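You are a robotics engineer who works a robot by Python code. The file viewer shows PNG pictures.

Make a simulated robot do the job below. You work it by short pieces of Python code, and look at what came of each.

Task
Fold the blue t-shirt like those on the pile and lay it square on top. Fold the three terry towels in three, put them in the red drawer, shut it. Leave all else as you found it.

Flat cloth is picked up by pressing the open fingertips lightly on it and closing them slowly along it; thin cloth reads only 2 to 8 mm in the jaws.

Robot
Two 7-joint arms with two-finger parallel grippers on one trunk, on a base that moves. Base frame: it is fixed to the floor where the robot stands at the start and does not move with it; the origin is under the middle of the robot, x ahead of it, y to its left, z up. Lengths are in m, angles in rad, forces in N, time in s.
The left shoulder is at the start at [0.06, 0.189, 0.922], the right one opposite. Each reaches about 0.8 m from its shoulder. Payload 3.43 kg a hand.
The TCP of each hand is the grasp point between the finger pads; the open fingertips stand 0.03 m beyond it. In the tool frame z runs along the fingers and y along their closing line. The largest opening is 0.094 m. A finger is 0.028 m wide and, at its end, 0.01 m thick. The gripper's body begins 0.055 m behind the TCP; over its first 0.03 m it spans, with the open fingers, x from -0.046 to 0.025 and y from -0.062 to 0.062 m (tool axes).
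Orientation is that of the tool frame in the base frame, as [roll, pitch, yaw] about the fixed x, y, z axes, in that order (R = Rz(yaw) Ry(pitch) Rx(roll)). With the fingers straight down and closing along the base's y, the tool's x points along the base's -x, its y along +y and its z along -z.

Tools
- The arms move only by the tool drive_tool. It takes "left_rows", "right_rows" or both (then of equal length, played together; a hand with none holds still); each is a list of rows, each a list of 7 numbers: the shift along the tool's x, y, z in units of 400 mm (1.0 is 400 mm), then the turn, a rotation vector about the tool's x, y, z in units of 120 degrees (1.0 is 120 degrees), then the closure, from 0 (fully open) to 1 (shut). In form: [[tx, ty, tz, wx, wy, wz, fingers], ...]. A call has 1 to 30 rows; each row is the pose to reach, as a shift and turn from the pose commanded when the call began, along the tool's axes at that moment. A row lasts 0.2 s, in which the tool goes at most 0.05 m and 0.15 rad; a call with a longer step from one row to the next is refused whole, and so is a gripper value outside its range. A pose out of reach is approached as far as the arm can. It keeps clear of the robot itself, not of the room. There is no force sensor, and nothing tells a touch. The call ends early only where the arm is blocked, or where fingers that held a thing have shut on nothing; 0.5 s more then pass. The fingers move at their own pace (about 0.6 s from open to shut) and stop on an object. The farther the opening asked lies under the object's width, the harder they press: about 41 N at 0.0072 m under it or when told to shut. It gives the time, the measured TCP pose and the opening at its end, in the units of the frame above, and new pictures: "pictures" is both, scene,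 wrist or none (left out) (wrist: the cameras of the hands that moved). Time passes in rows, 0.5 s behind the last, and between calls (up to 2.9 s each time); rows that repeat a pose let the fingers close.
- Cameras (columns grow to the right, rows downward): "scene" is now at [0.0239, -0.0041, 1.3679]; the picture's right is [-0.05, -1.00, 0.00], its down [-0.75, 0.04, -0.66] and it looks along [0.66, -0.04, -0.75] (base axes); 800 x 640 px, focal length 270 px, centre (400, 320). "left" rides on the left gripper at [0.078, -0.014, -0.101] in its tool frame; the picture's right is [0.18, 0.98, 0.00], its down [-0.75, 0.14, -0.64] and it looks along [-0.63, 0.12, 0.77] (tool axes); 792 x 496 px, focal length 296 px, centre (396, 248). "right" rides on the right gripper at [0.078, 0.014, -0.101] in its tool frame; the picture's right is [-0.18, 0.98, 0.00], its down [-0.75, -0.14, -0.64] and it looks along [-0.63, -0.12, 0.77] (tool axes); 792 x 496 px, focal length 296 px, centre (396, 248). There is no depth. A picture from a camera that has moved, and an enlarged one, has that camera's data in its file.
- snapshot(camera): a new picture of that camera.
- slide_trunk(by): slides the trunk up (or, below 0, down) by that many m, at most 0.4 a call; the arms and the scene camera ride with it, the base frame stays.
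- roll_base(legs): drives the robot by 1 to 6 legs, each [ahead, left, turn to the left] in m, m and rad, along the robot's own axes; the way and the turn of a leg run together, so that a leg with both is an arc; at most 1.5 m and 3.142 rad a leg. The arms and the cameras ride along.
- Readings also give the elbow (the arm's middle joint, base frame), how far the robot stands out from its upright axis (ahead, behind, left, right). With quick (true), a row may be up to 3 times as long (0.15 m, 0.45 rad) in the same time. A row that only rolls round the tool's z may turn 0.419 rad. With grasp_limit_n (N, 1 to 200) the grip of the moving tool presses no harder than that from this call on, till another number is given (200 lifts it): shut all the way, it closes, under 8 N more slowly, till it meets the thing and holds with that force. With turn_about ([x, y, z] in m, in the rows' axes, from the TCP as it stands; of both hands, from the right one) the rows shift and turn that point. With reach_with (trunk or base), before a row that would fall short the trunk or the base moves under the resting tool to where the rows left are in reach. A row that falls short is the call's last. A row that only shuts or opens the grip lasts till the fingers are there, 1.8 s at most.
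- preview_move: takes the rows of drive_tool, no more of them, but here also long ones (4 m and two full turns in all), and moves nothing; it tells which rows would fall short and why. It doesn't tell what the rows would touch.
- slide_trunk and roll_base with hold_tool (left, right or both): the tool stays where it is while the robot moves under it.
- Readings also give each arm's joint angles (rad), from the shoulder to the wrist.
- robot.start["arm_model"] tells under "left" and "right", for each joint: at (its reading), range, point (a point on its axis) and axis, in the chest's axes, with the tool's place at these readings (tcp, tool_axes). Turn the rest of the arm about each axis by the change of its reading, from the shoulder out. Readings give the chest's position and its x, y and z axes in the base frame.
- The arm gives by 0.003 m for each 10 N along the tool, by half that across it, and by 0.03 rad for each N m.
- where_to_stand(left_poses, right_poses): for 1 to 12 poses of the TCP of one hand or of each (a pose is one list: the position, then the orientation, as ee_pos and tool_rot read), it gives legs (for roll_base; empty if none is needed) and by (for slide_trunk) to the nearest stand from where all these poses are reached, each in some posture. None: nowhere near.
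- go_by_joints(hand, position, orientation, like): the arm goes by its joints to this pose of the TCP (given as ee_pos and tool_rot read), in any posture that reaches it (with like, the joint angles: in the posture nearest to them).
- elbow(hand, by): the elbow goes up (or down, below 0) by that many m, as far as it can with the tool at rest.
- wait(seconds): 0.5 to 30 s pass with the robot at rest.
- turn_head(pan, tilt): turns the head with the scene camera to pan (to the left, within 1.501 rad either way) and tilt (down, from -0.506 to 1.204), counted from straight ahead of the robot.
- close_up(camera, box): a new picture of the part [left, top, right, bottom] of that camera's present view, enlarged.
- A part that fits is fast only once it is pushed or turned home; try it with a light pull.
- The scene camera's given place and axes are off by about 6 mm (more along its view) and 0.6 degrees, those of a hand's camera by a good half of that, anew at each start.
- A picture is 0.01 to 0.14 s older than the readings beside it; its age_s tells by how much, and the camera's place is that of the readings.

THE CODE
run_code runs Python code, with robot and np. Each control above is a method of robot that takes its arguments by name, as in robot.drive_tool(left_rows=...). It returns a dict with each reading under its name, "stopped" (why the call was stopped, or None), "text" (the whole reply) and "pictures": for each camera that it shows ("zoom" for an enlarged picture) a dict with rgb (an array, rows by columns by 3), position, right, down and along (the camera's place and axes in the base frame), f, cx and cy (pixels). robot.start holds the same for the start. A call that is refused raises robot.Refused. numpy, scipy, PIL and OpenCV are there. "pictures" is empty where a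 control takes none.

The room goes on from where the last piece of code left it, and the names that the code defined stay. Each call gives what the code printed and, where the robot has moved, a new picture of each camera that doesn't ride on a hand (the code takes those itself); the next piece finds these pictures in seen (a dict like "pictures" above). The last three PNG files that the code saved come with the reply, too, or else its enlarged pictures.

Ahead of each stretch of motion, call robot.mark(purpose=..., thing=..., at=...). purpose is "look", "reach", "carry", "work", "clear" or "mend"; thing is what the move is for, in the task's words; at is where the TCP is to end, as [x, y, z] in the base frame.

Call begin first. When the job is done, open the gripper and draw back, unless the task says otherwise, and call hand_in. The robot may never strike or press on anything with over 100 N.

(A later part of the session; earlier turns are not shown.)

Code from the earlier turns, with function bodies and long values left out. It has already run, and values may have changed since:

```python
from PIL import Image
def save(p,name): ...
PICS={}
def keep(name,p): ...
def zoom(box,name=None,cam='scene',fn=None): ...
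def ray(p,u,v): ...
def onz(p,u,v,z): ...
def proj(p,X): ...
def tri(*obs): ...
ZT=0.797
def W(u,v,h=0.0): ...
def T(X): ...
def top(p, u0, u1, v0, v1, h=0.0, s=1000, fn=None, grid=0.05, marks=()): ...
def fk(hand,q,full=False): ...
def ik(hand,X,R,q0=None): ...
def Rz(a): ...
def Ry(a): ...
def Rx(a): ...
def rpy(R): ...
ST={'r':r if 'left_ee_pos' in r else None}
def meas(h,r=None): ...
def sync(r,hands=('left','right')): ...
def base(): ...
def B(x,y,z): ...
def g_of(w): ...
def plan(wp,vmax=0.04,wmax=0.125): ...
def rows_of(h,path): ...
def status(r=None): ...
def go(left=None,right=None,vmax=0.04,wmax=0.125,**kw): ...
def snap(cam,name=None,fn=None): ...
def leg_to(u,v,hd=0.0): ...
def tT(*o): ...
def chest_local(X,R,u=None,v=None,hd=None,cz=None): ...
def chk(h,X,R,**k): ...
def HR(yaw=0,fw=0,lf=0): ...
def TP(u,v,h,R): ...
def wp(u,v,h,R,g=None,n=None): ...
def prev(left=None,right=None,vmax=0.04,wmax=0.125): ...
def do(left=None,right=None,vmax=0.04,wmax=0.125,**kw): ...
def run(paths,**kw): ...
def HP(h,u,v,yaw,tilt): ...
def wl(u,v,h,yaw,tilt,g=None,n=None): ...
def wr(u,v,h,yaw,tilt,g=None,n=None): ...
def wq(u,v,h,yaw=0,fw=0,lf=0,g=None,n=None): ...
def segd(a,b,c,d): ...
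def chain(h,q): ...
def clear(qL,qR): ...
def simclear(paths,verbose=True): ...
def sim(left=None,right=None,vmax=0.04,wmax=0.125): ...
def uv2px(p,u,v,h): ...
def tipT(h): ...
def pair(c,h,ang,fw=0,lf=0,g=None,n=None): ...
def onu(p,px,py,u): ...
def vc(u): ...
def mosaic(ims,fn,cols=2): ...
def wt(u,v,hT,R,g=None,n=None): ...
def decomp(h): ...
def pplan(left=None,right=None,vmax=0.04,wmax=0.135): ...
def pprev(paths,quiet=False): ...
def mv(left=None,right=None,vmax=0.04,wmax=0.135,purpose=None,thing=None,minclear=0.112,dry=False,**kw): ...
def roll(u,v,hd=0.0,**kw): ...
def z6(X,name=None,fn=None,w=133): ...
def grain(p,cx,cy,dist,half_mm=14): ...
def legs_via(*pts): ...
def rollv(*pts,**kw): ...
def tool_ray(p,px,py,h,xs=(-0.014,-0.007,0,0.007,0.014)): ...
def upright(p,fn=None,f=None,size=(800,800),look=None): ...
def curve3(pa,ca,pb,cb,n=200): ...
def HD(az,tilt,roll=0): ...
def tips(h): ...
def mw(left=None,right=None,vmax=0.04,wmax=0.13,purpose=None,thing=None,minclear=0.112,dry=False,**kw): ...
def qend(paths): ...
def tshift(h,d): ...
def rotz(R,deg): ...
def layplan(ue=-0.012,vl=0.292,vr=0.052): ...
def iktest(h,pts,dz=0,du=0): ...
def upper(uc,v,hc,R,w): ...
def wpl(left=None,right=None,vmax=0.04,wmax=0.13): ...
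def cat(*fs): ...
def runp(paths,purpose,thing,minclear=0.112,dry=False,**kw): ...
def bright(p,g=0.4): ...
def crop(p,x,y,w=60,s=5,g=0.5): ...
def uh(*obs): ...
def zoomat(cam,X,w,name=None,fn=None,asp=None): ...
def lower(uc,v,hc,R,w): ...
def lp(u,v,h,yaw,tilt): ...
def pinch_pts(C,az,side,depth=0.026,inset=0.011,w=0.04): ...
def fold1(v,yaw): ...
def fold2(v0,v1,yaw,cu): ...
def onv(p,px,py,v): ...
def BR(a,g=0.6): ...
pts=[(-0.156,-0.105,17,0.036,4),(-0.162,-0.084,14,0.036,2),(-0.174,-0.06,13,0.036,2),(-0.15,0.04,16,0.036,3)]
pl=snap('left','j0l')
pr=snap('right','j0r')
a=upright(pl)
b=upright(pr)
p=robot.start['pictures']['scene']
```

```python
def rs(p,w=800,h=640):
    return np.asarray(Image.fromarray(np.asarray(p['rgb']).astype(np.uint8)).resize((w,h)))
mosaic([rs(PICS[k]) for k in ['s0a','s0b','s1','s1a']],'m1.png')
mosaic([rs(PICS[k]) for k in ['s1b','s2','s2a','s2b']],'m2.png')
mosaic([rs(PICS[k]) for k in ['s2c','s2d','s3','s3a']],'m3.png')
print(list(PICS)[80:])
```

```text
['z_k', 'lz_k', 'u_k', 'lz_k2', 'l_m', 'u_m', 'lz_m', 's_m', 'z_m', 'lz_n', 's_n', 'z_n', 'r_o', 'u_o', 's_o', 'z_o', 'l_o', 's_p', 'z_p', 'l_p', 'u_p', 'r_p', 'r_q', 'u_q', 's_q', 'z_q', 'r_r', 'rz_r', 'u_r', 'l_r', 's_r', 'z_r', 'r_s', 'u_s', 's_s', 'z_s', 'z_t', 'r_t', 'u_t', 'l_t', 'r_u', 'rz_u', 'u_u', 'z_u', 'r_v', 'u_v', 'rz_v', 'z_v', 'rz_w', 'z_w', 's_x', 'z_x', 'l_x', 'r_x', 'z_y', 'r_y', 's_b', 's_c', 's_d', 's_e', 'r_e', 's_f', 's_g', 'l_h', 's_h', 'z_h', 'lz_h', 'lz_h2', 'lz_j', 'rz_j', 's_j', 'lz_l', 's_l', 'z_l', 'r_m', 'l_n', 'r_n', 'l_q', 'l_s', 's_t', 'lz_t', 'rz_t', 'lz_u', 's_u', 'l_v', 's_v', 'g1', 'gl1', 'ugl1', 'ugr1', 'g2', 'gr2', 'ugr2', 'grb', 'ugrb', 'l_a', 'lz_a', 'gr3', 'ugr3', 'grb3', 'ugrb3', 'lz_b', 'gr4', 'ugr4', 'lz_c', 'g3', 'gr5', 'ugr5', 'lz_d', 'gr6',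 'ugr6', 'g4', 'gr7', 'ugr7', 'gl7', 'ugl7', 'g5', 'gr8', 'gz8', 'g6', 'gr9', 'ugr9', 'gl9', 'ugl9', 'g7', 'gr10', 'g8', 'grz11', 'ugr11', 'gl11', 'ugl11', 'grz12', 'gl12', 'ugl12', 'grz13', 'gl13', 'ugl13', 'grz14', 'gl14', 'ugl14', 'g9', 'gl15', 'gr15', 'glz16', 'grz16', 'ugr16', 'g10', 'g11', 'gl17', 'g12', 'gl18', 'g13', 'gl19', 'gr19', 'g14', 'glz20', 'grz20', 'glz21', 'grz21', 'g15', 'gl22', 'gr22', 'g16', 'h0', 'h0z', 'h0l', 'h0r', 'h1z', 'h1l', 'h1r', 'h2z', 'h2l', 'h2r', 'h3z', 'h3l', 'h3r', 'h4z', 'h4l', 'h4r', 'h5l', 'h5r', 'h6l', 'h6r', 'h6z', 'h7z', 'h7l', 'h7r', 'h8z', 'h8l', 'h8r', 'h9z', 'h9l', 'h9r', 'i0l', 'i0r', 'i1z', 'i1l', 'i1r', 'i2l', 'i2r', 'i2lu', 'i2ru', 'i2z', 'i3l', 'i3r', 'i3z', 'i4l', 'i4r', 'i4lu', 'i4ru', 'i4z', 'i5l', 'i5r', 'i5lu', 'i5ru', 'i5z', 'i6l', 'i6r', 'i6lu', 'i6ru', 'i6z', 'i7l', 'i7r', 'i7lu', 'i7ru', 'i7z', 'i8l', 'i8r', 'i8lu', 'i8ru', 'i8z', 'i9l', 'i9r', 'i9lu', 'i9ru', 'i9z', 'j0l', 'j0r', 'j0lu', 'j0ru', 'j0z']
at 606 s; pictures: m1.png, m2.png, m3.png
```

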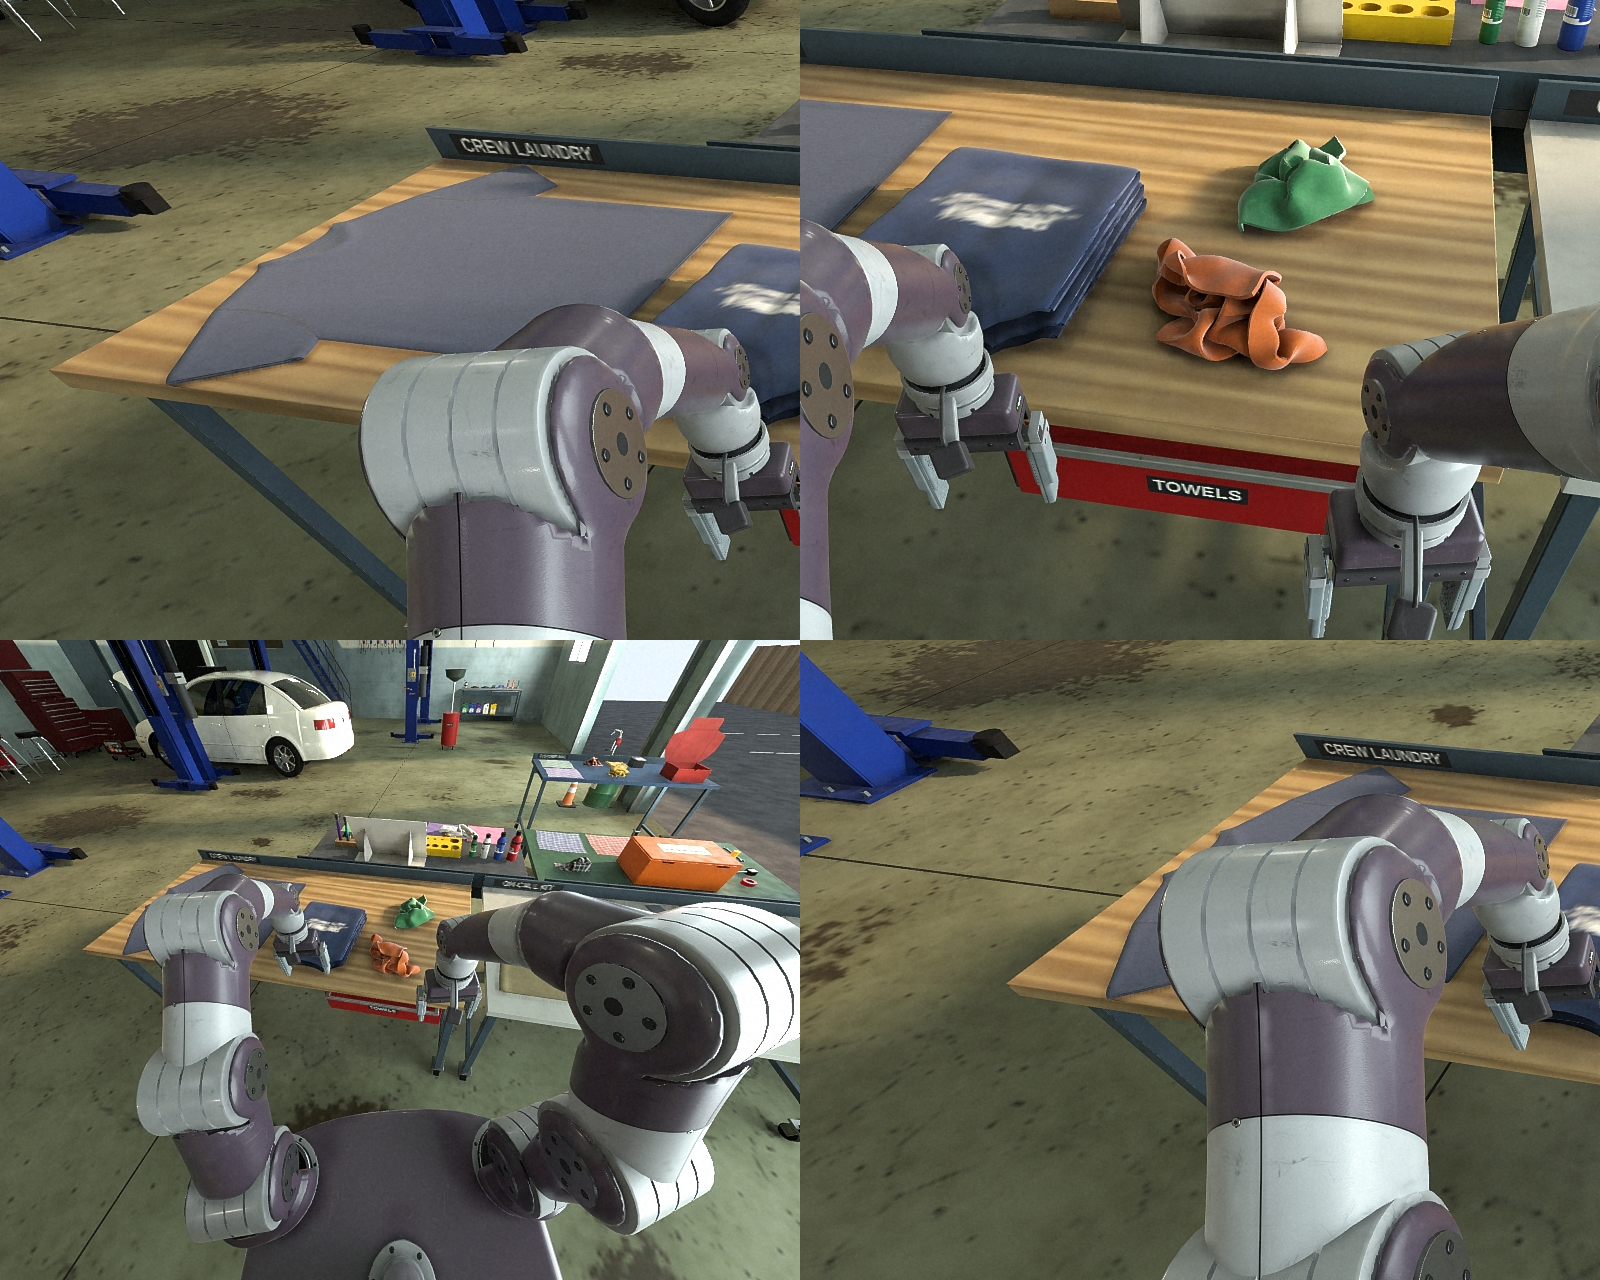

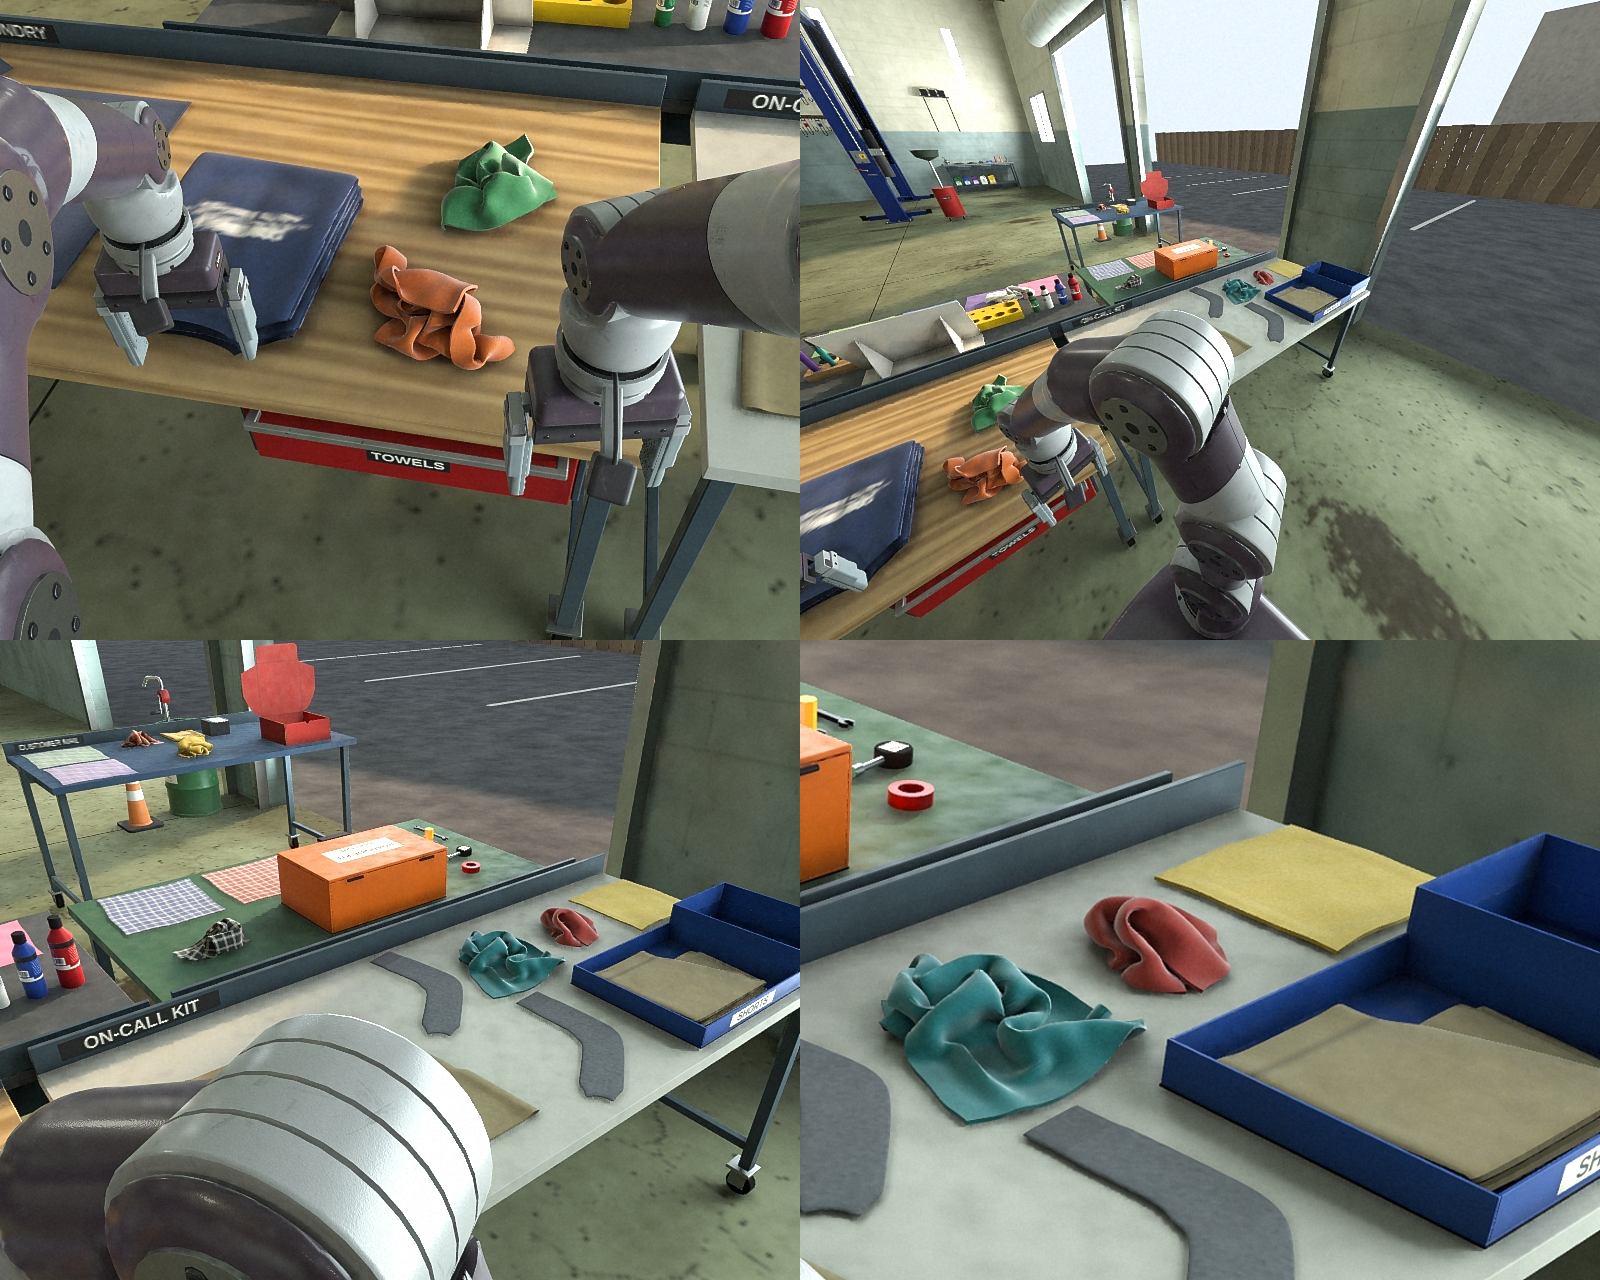

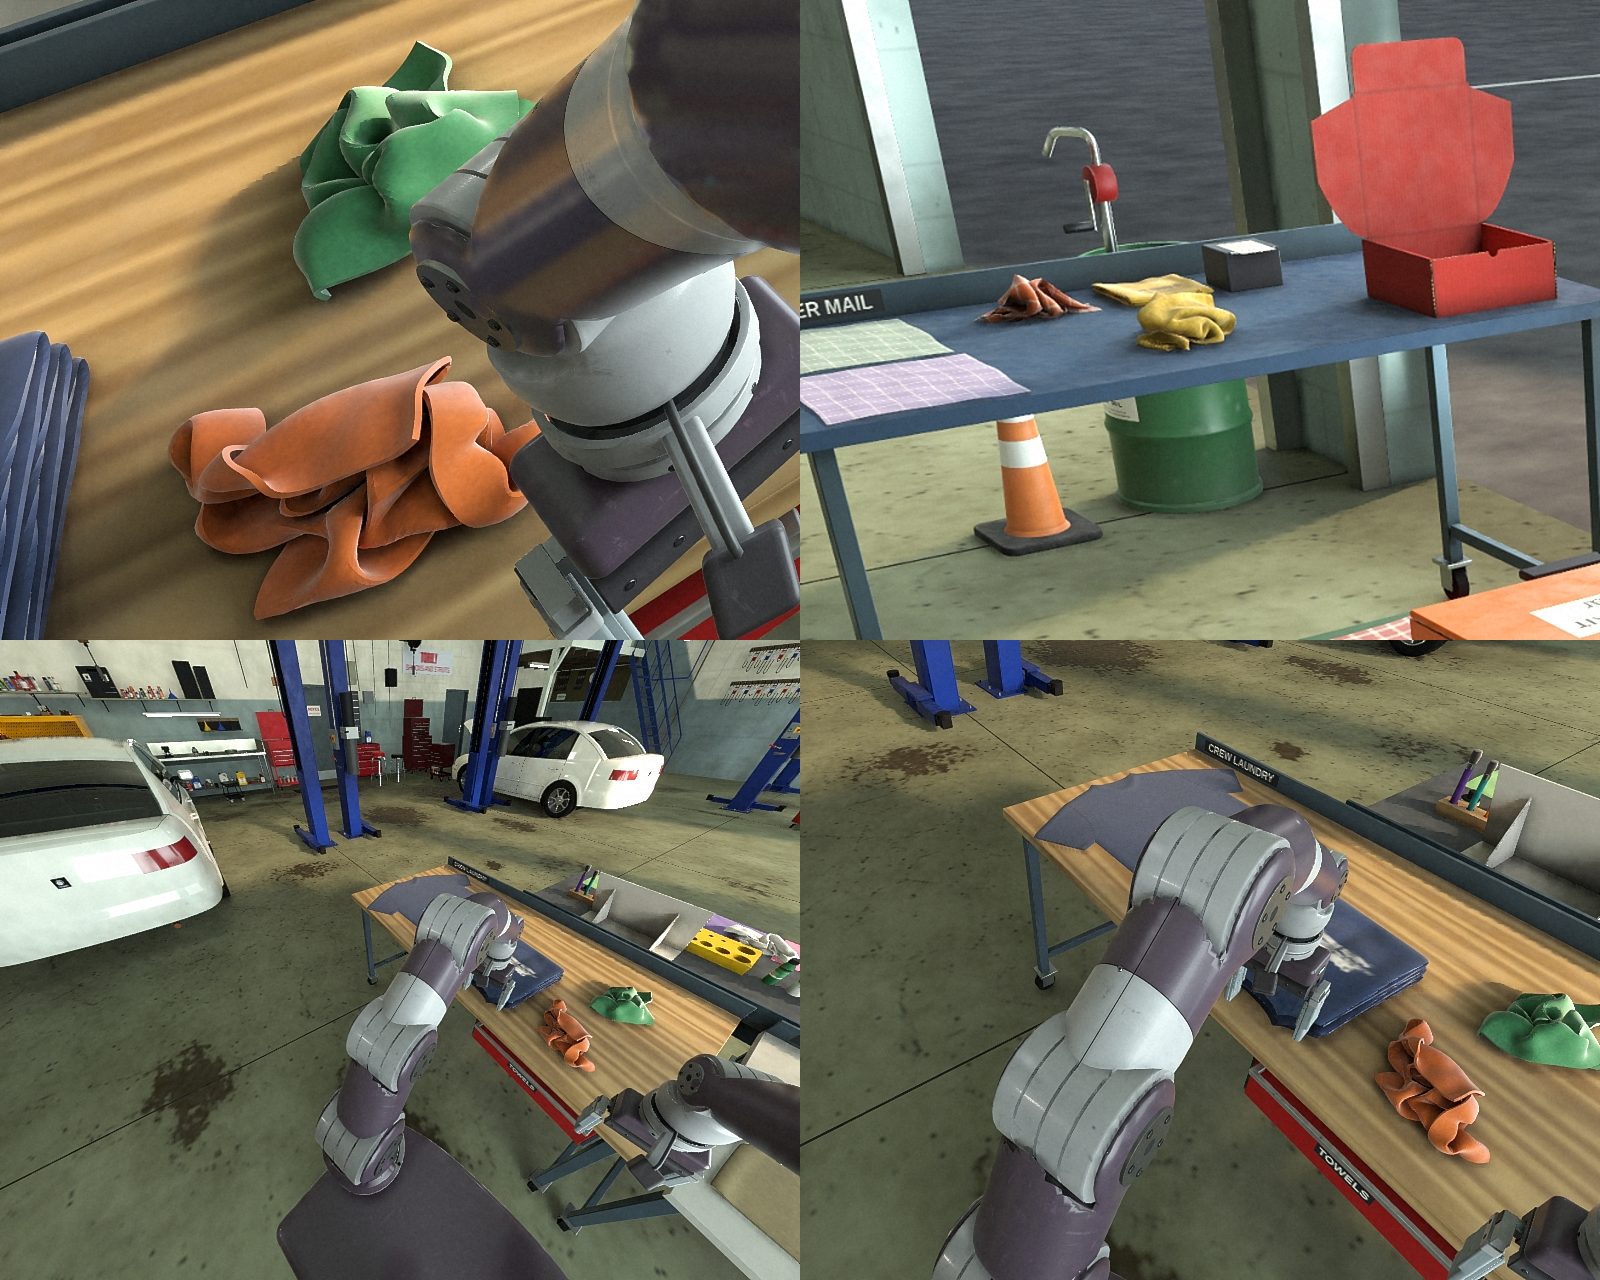

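```python
z1=zoom([395,120,495,200],'k1'); z2=zoom([500,125,620,205],'k2'); z3=zoom([495,30,625,110],'k3'); z4=zoom([40,310,280,450],'k4')
mosaic([rs(z1),rs(z2),rs(z3),rs(z4)],'m1.png')
mosaic([rs(PICS[k],800,560) for k in ['s7','d1','r5','d2']],'m2.png')
mosaic([rs(PICS[k],800,560) for k in ['l1','r1','s8','s9']],'m3.png')
```

```text
at 606 s; pictures: m1.png, m2.png, m3.png
```

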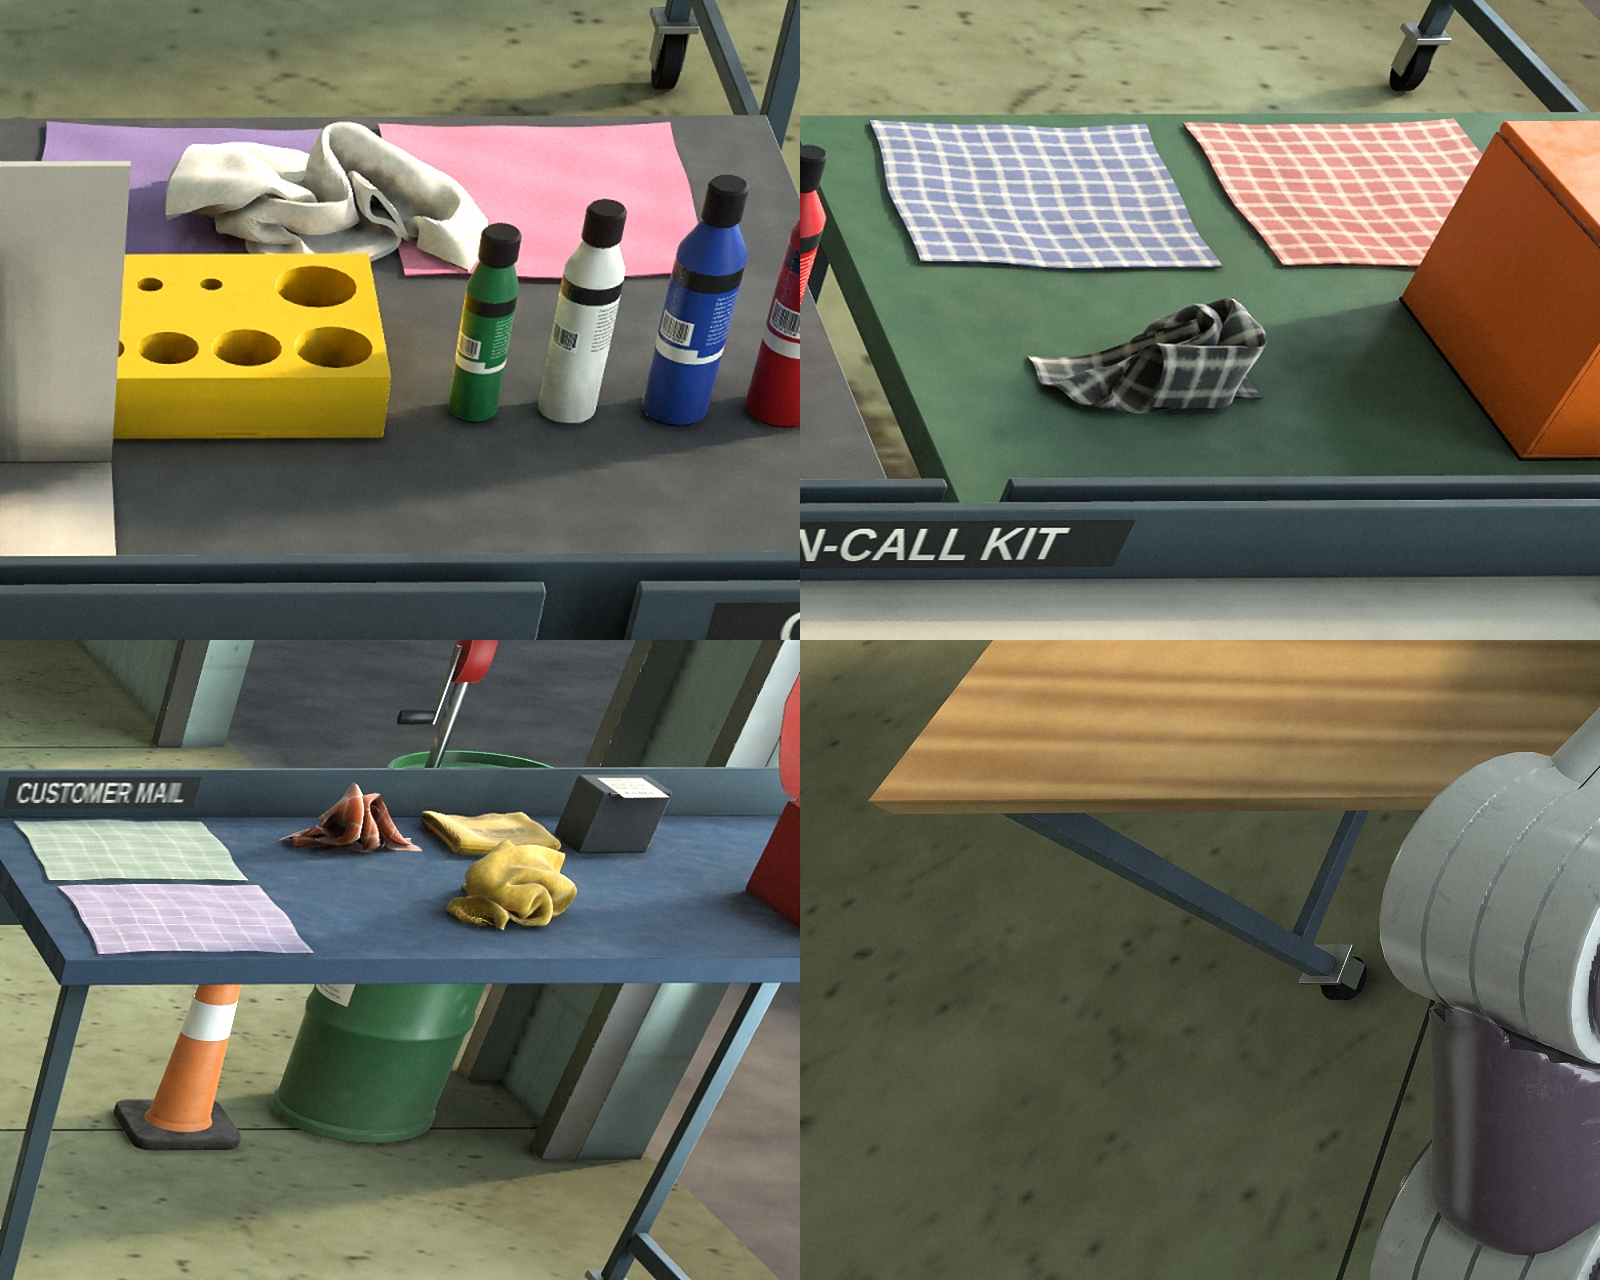

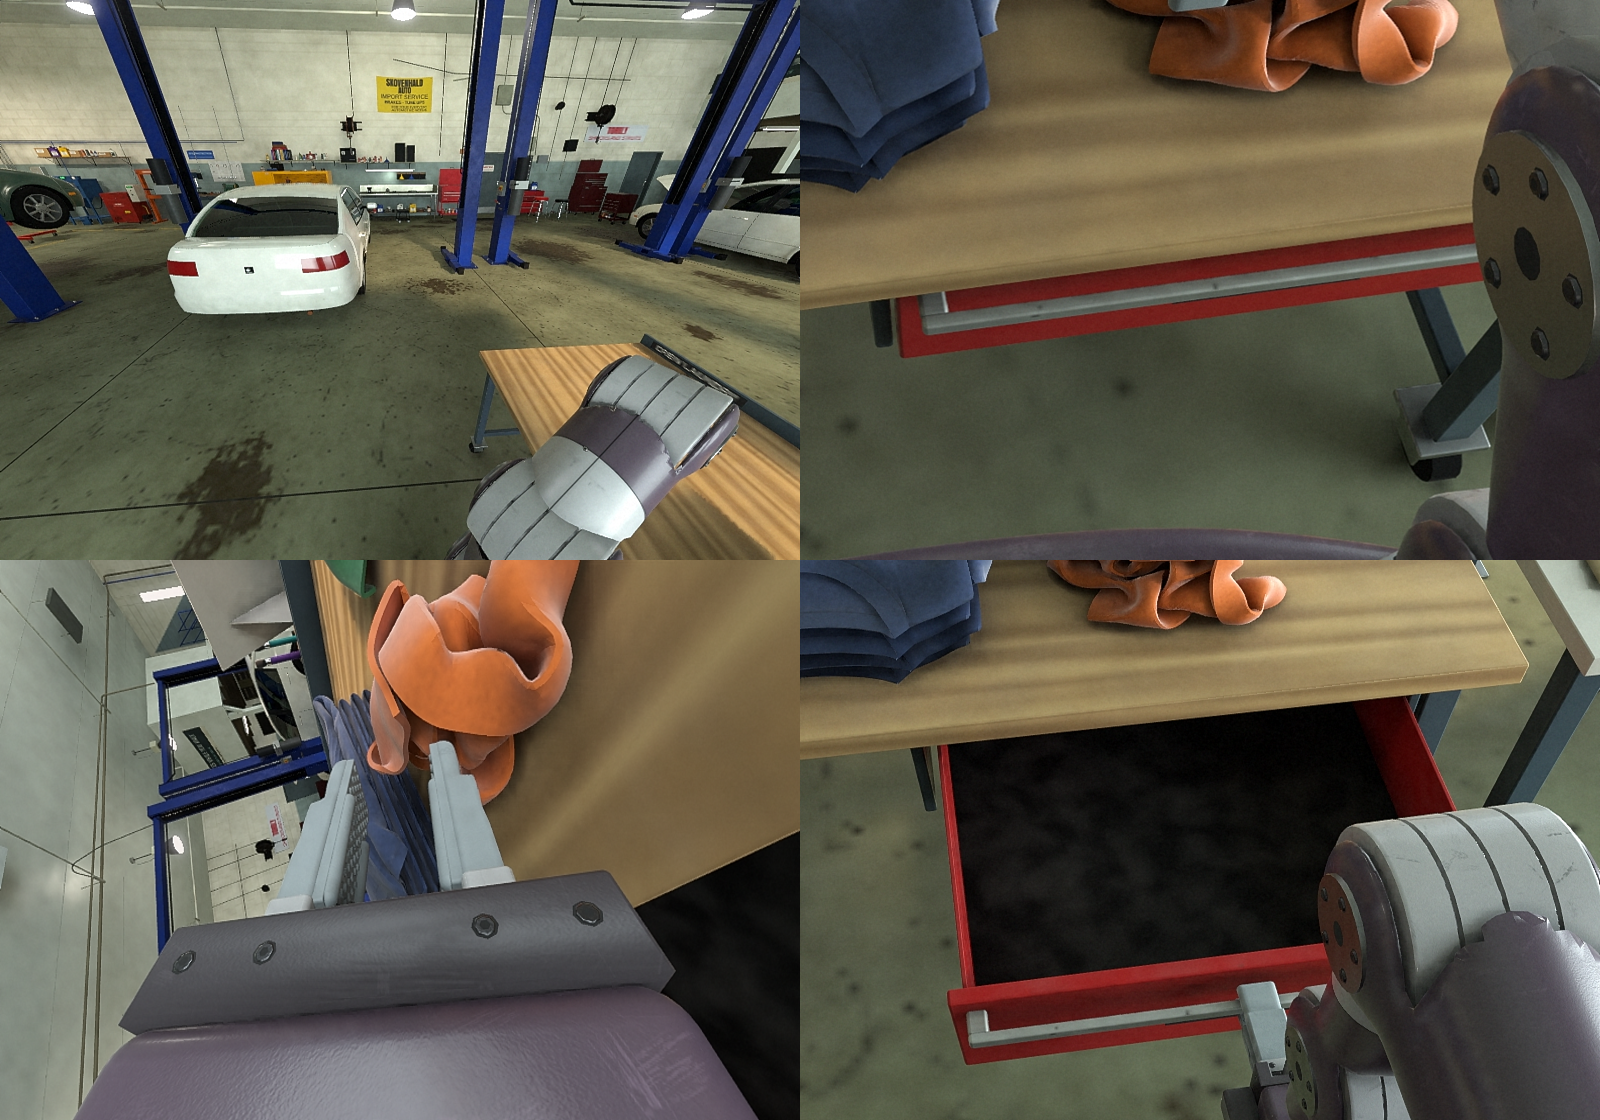

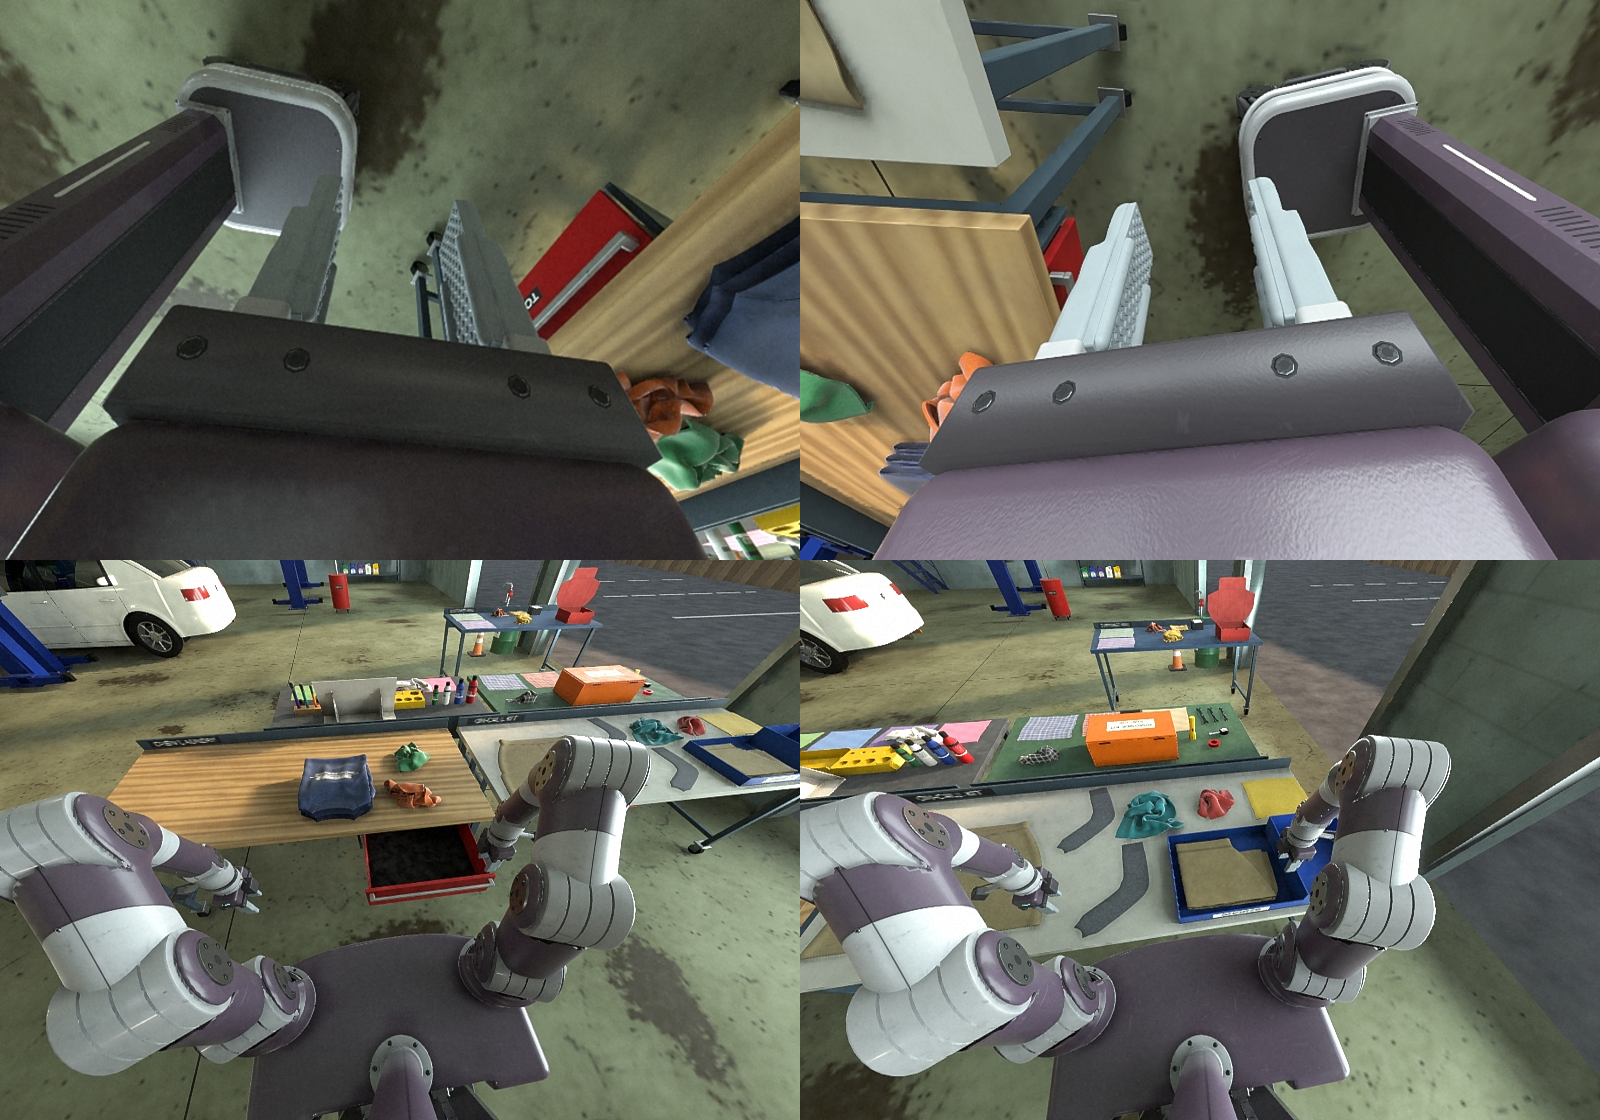

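```python
z1=zoom([412,126,462,166],'k5'); save(z1,'k5.png')
k1=PICS['k1']
for nm,px in dict(L=(168,205),R=(480,255),near=(330,258),tblfarR=(765,116),pinkfarL=(379,124),pinkfarR=(670,123),pinknearR=(700,280),pinknearL=(404,275),purpfarL=(47,122)).items():
    print(nm,T(onz(k1,*px,ZT)))
ims=[]
for k in ['s0','s1','s2','s3','s8','s9','s10','h0']:
    p=PICS[k]; c=proj(p,W(1.33,0.12,0.03)); 
    im=Image.fromarray(np.asarray(p['rgb']).astype(np.uint8)).crop((int(c[0]-50),int(c[1]-40),int(c[0]+50),int(c[1]+40))).resize((400,320),Image.LANCZOS); ims.append(np.asarray(im))
mosaic(ims,'m1.png',4)
mosaic([rs(PICS[k]) for k in ['teal','red','or1','gr1']],'m2.png')
```

```text
L [1.4042 0.2148 0.    ]
R [ 1.3217 -0.0318  0.    ]
near [1.3179 0.0887 0.    ]
tblfarR [ 1.5543 -0.304   0.    ]
pinkfarL [ 1.5425  0.0289 -0.    ]
pinkfarR [ 1.5424 -0.2203  0.    ]
pinknearR [ 1.2815 -0.2013  0.    ]
pinknearL [ 1.291   0.0321 -0.    ]
purpfarL [1.5482 0.3129 0.    ]
at 606 s; pictures: k5.png, m1.png, m2.png
```

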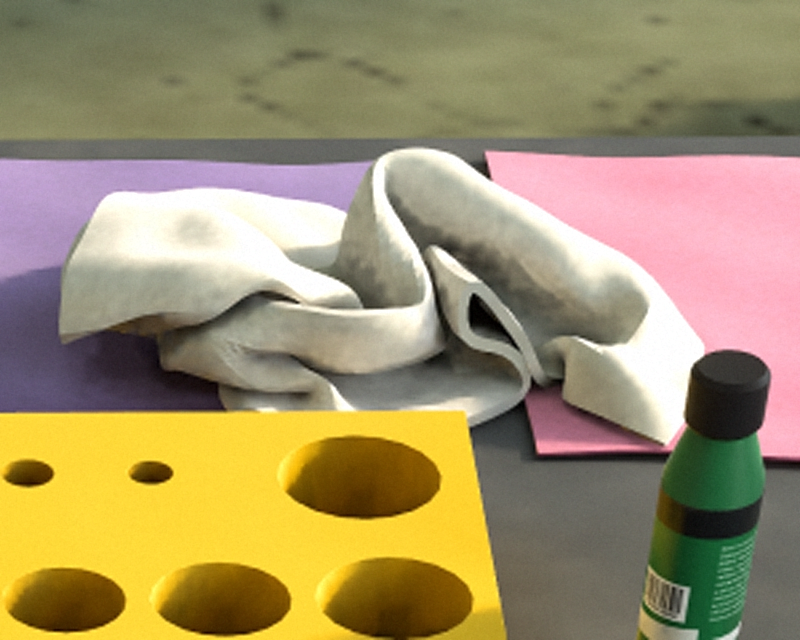

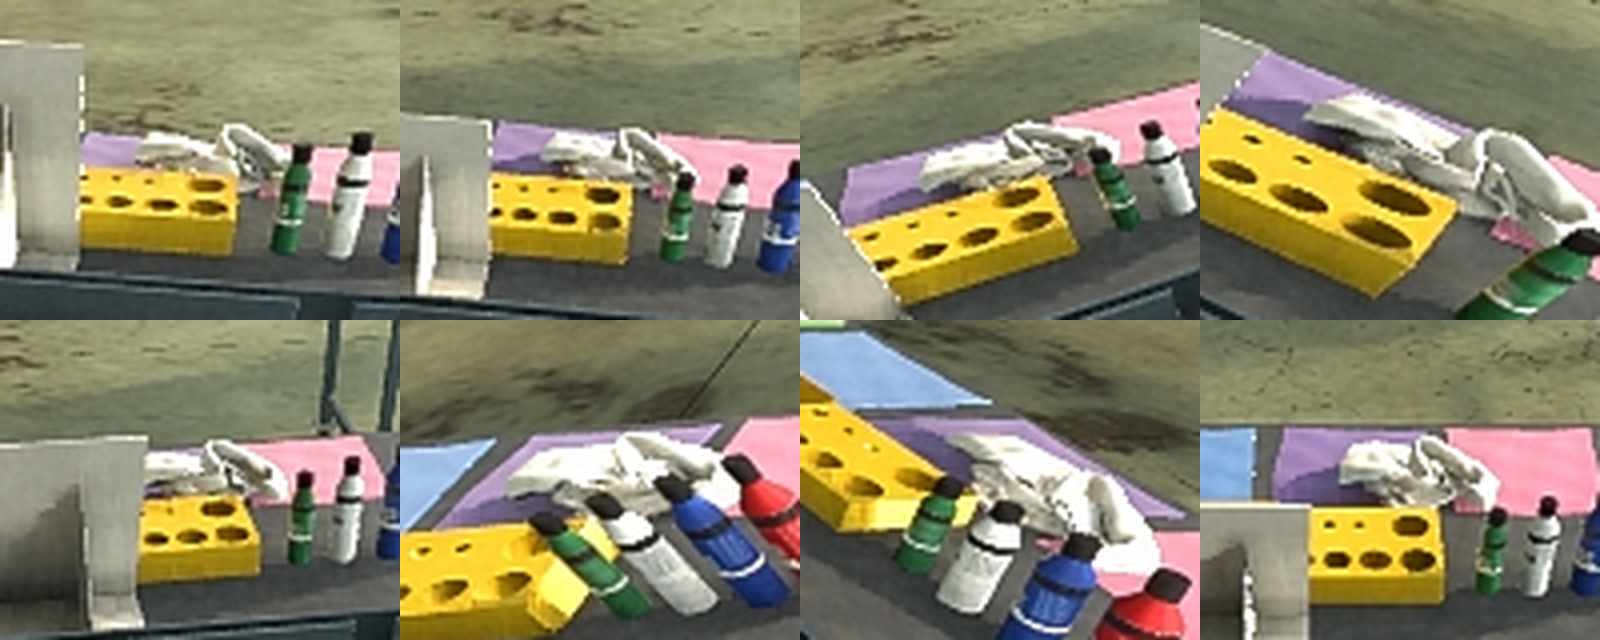

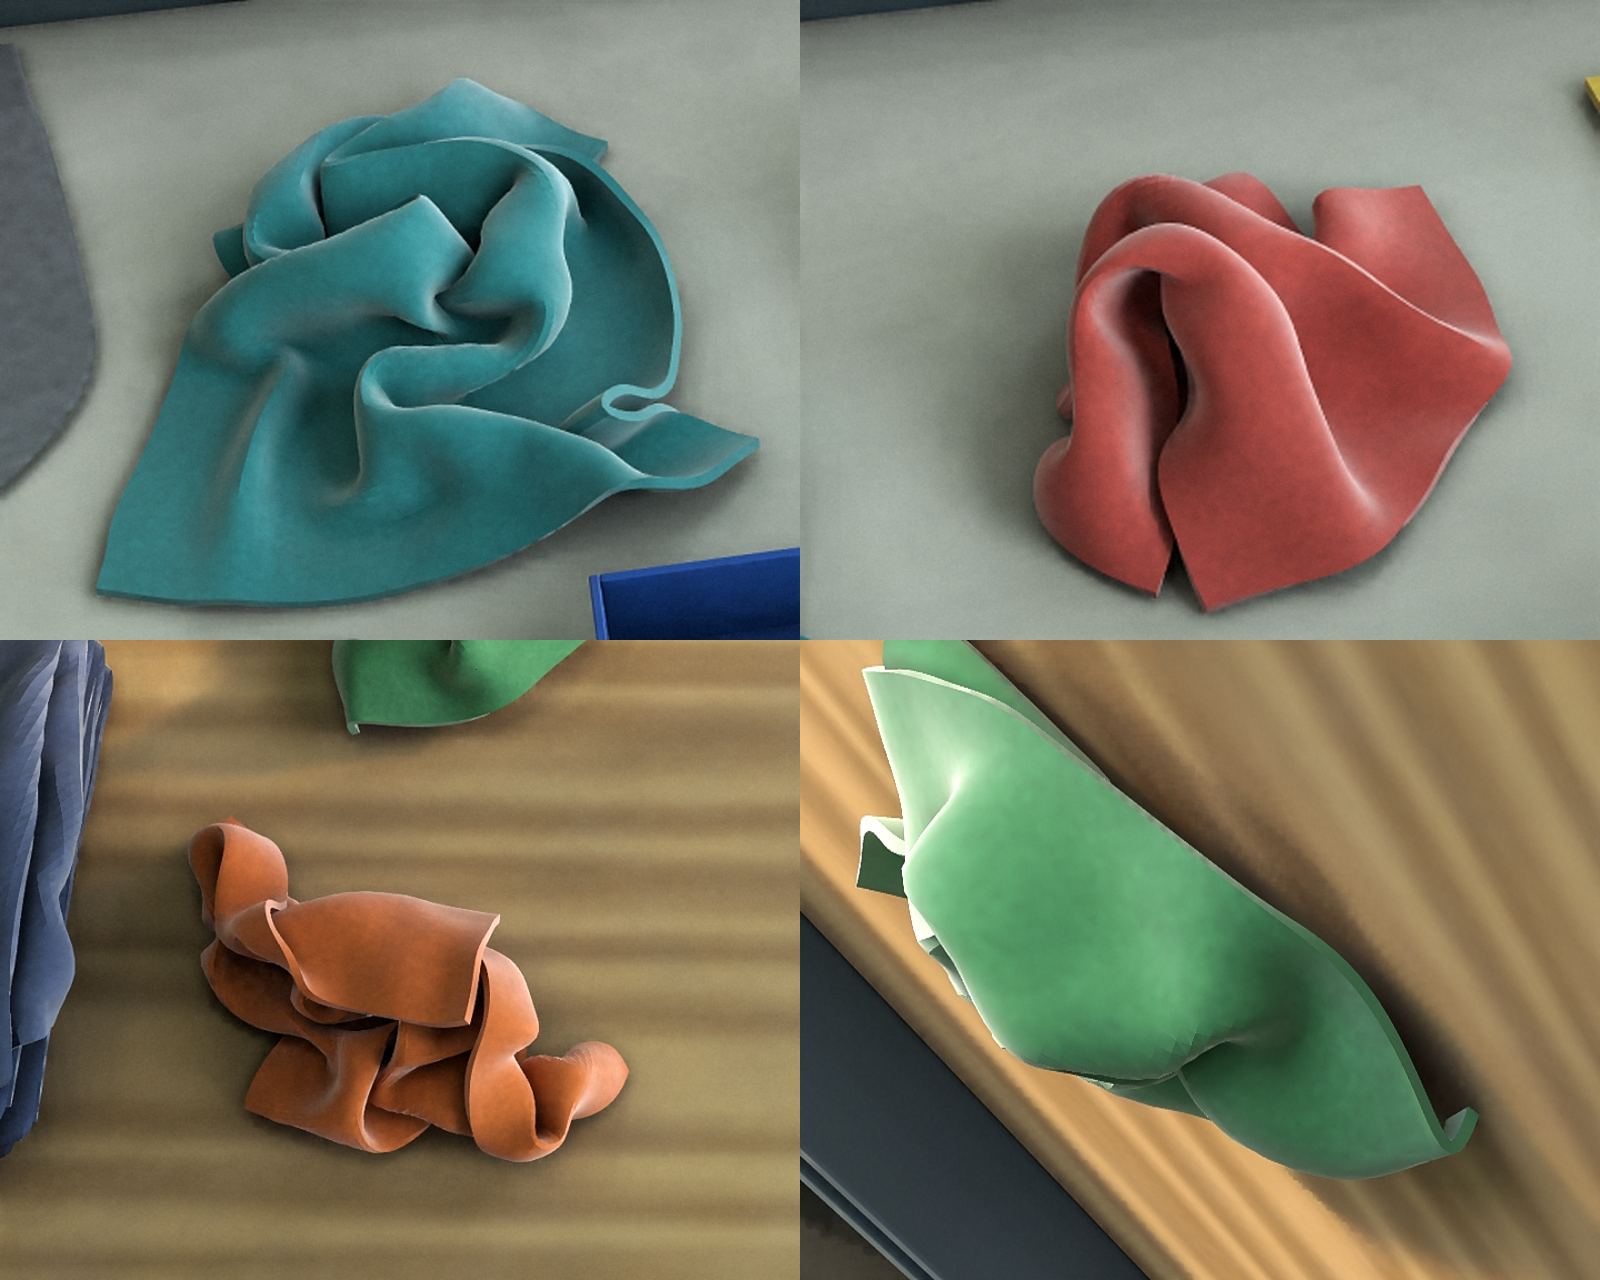

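```python
def floor(p,u0=-1.5,u1=3.5,v0=-1.5,v1=4.0,s=150):
    return top(p,u0,u1,v0,v1,-ZT,s,None,0.5)
ims=[]
for k in ['s3','s7','h0','s8']:
    top(PICS[k],-1.5,3.5,-1.5,4.0,-ZT,145,'tmp_%s.png'%k,0.5); ims.append(np.asarray(Image.open('tmp_%s.png'%k)))
mosaic(ims,'m1.png')
p=PICS['h0']
for nm,px in dict(paintFL=(303,168),paintFR=(490,168),paintBL=(270,230),laundBL=(155,245),laundFL=(65,380),greenFR=(676,168)).items(): print(nm,T(onz(p,*px,ZT)))
print(ST['r']['stands out'])
```

```text
paintFL [1.5424 0.9621 0.    ]
paintFR [ 1.5451 -0.3461  0.    ]
paintBL [0.8897 1.0225 0.    ]
laundBL [0.7653 1.6178 0.    ]
laundFL [0.0008 1.5972 0.    ]
greenFR [ 1.5477 -1.6462  0.    ]
[0.41, 0.24, 0.27, 0.27]
at 606 s; pictures: tmp_h0.png, tmp_s8.png, m1.png
```

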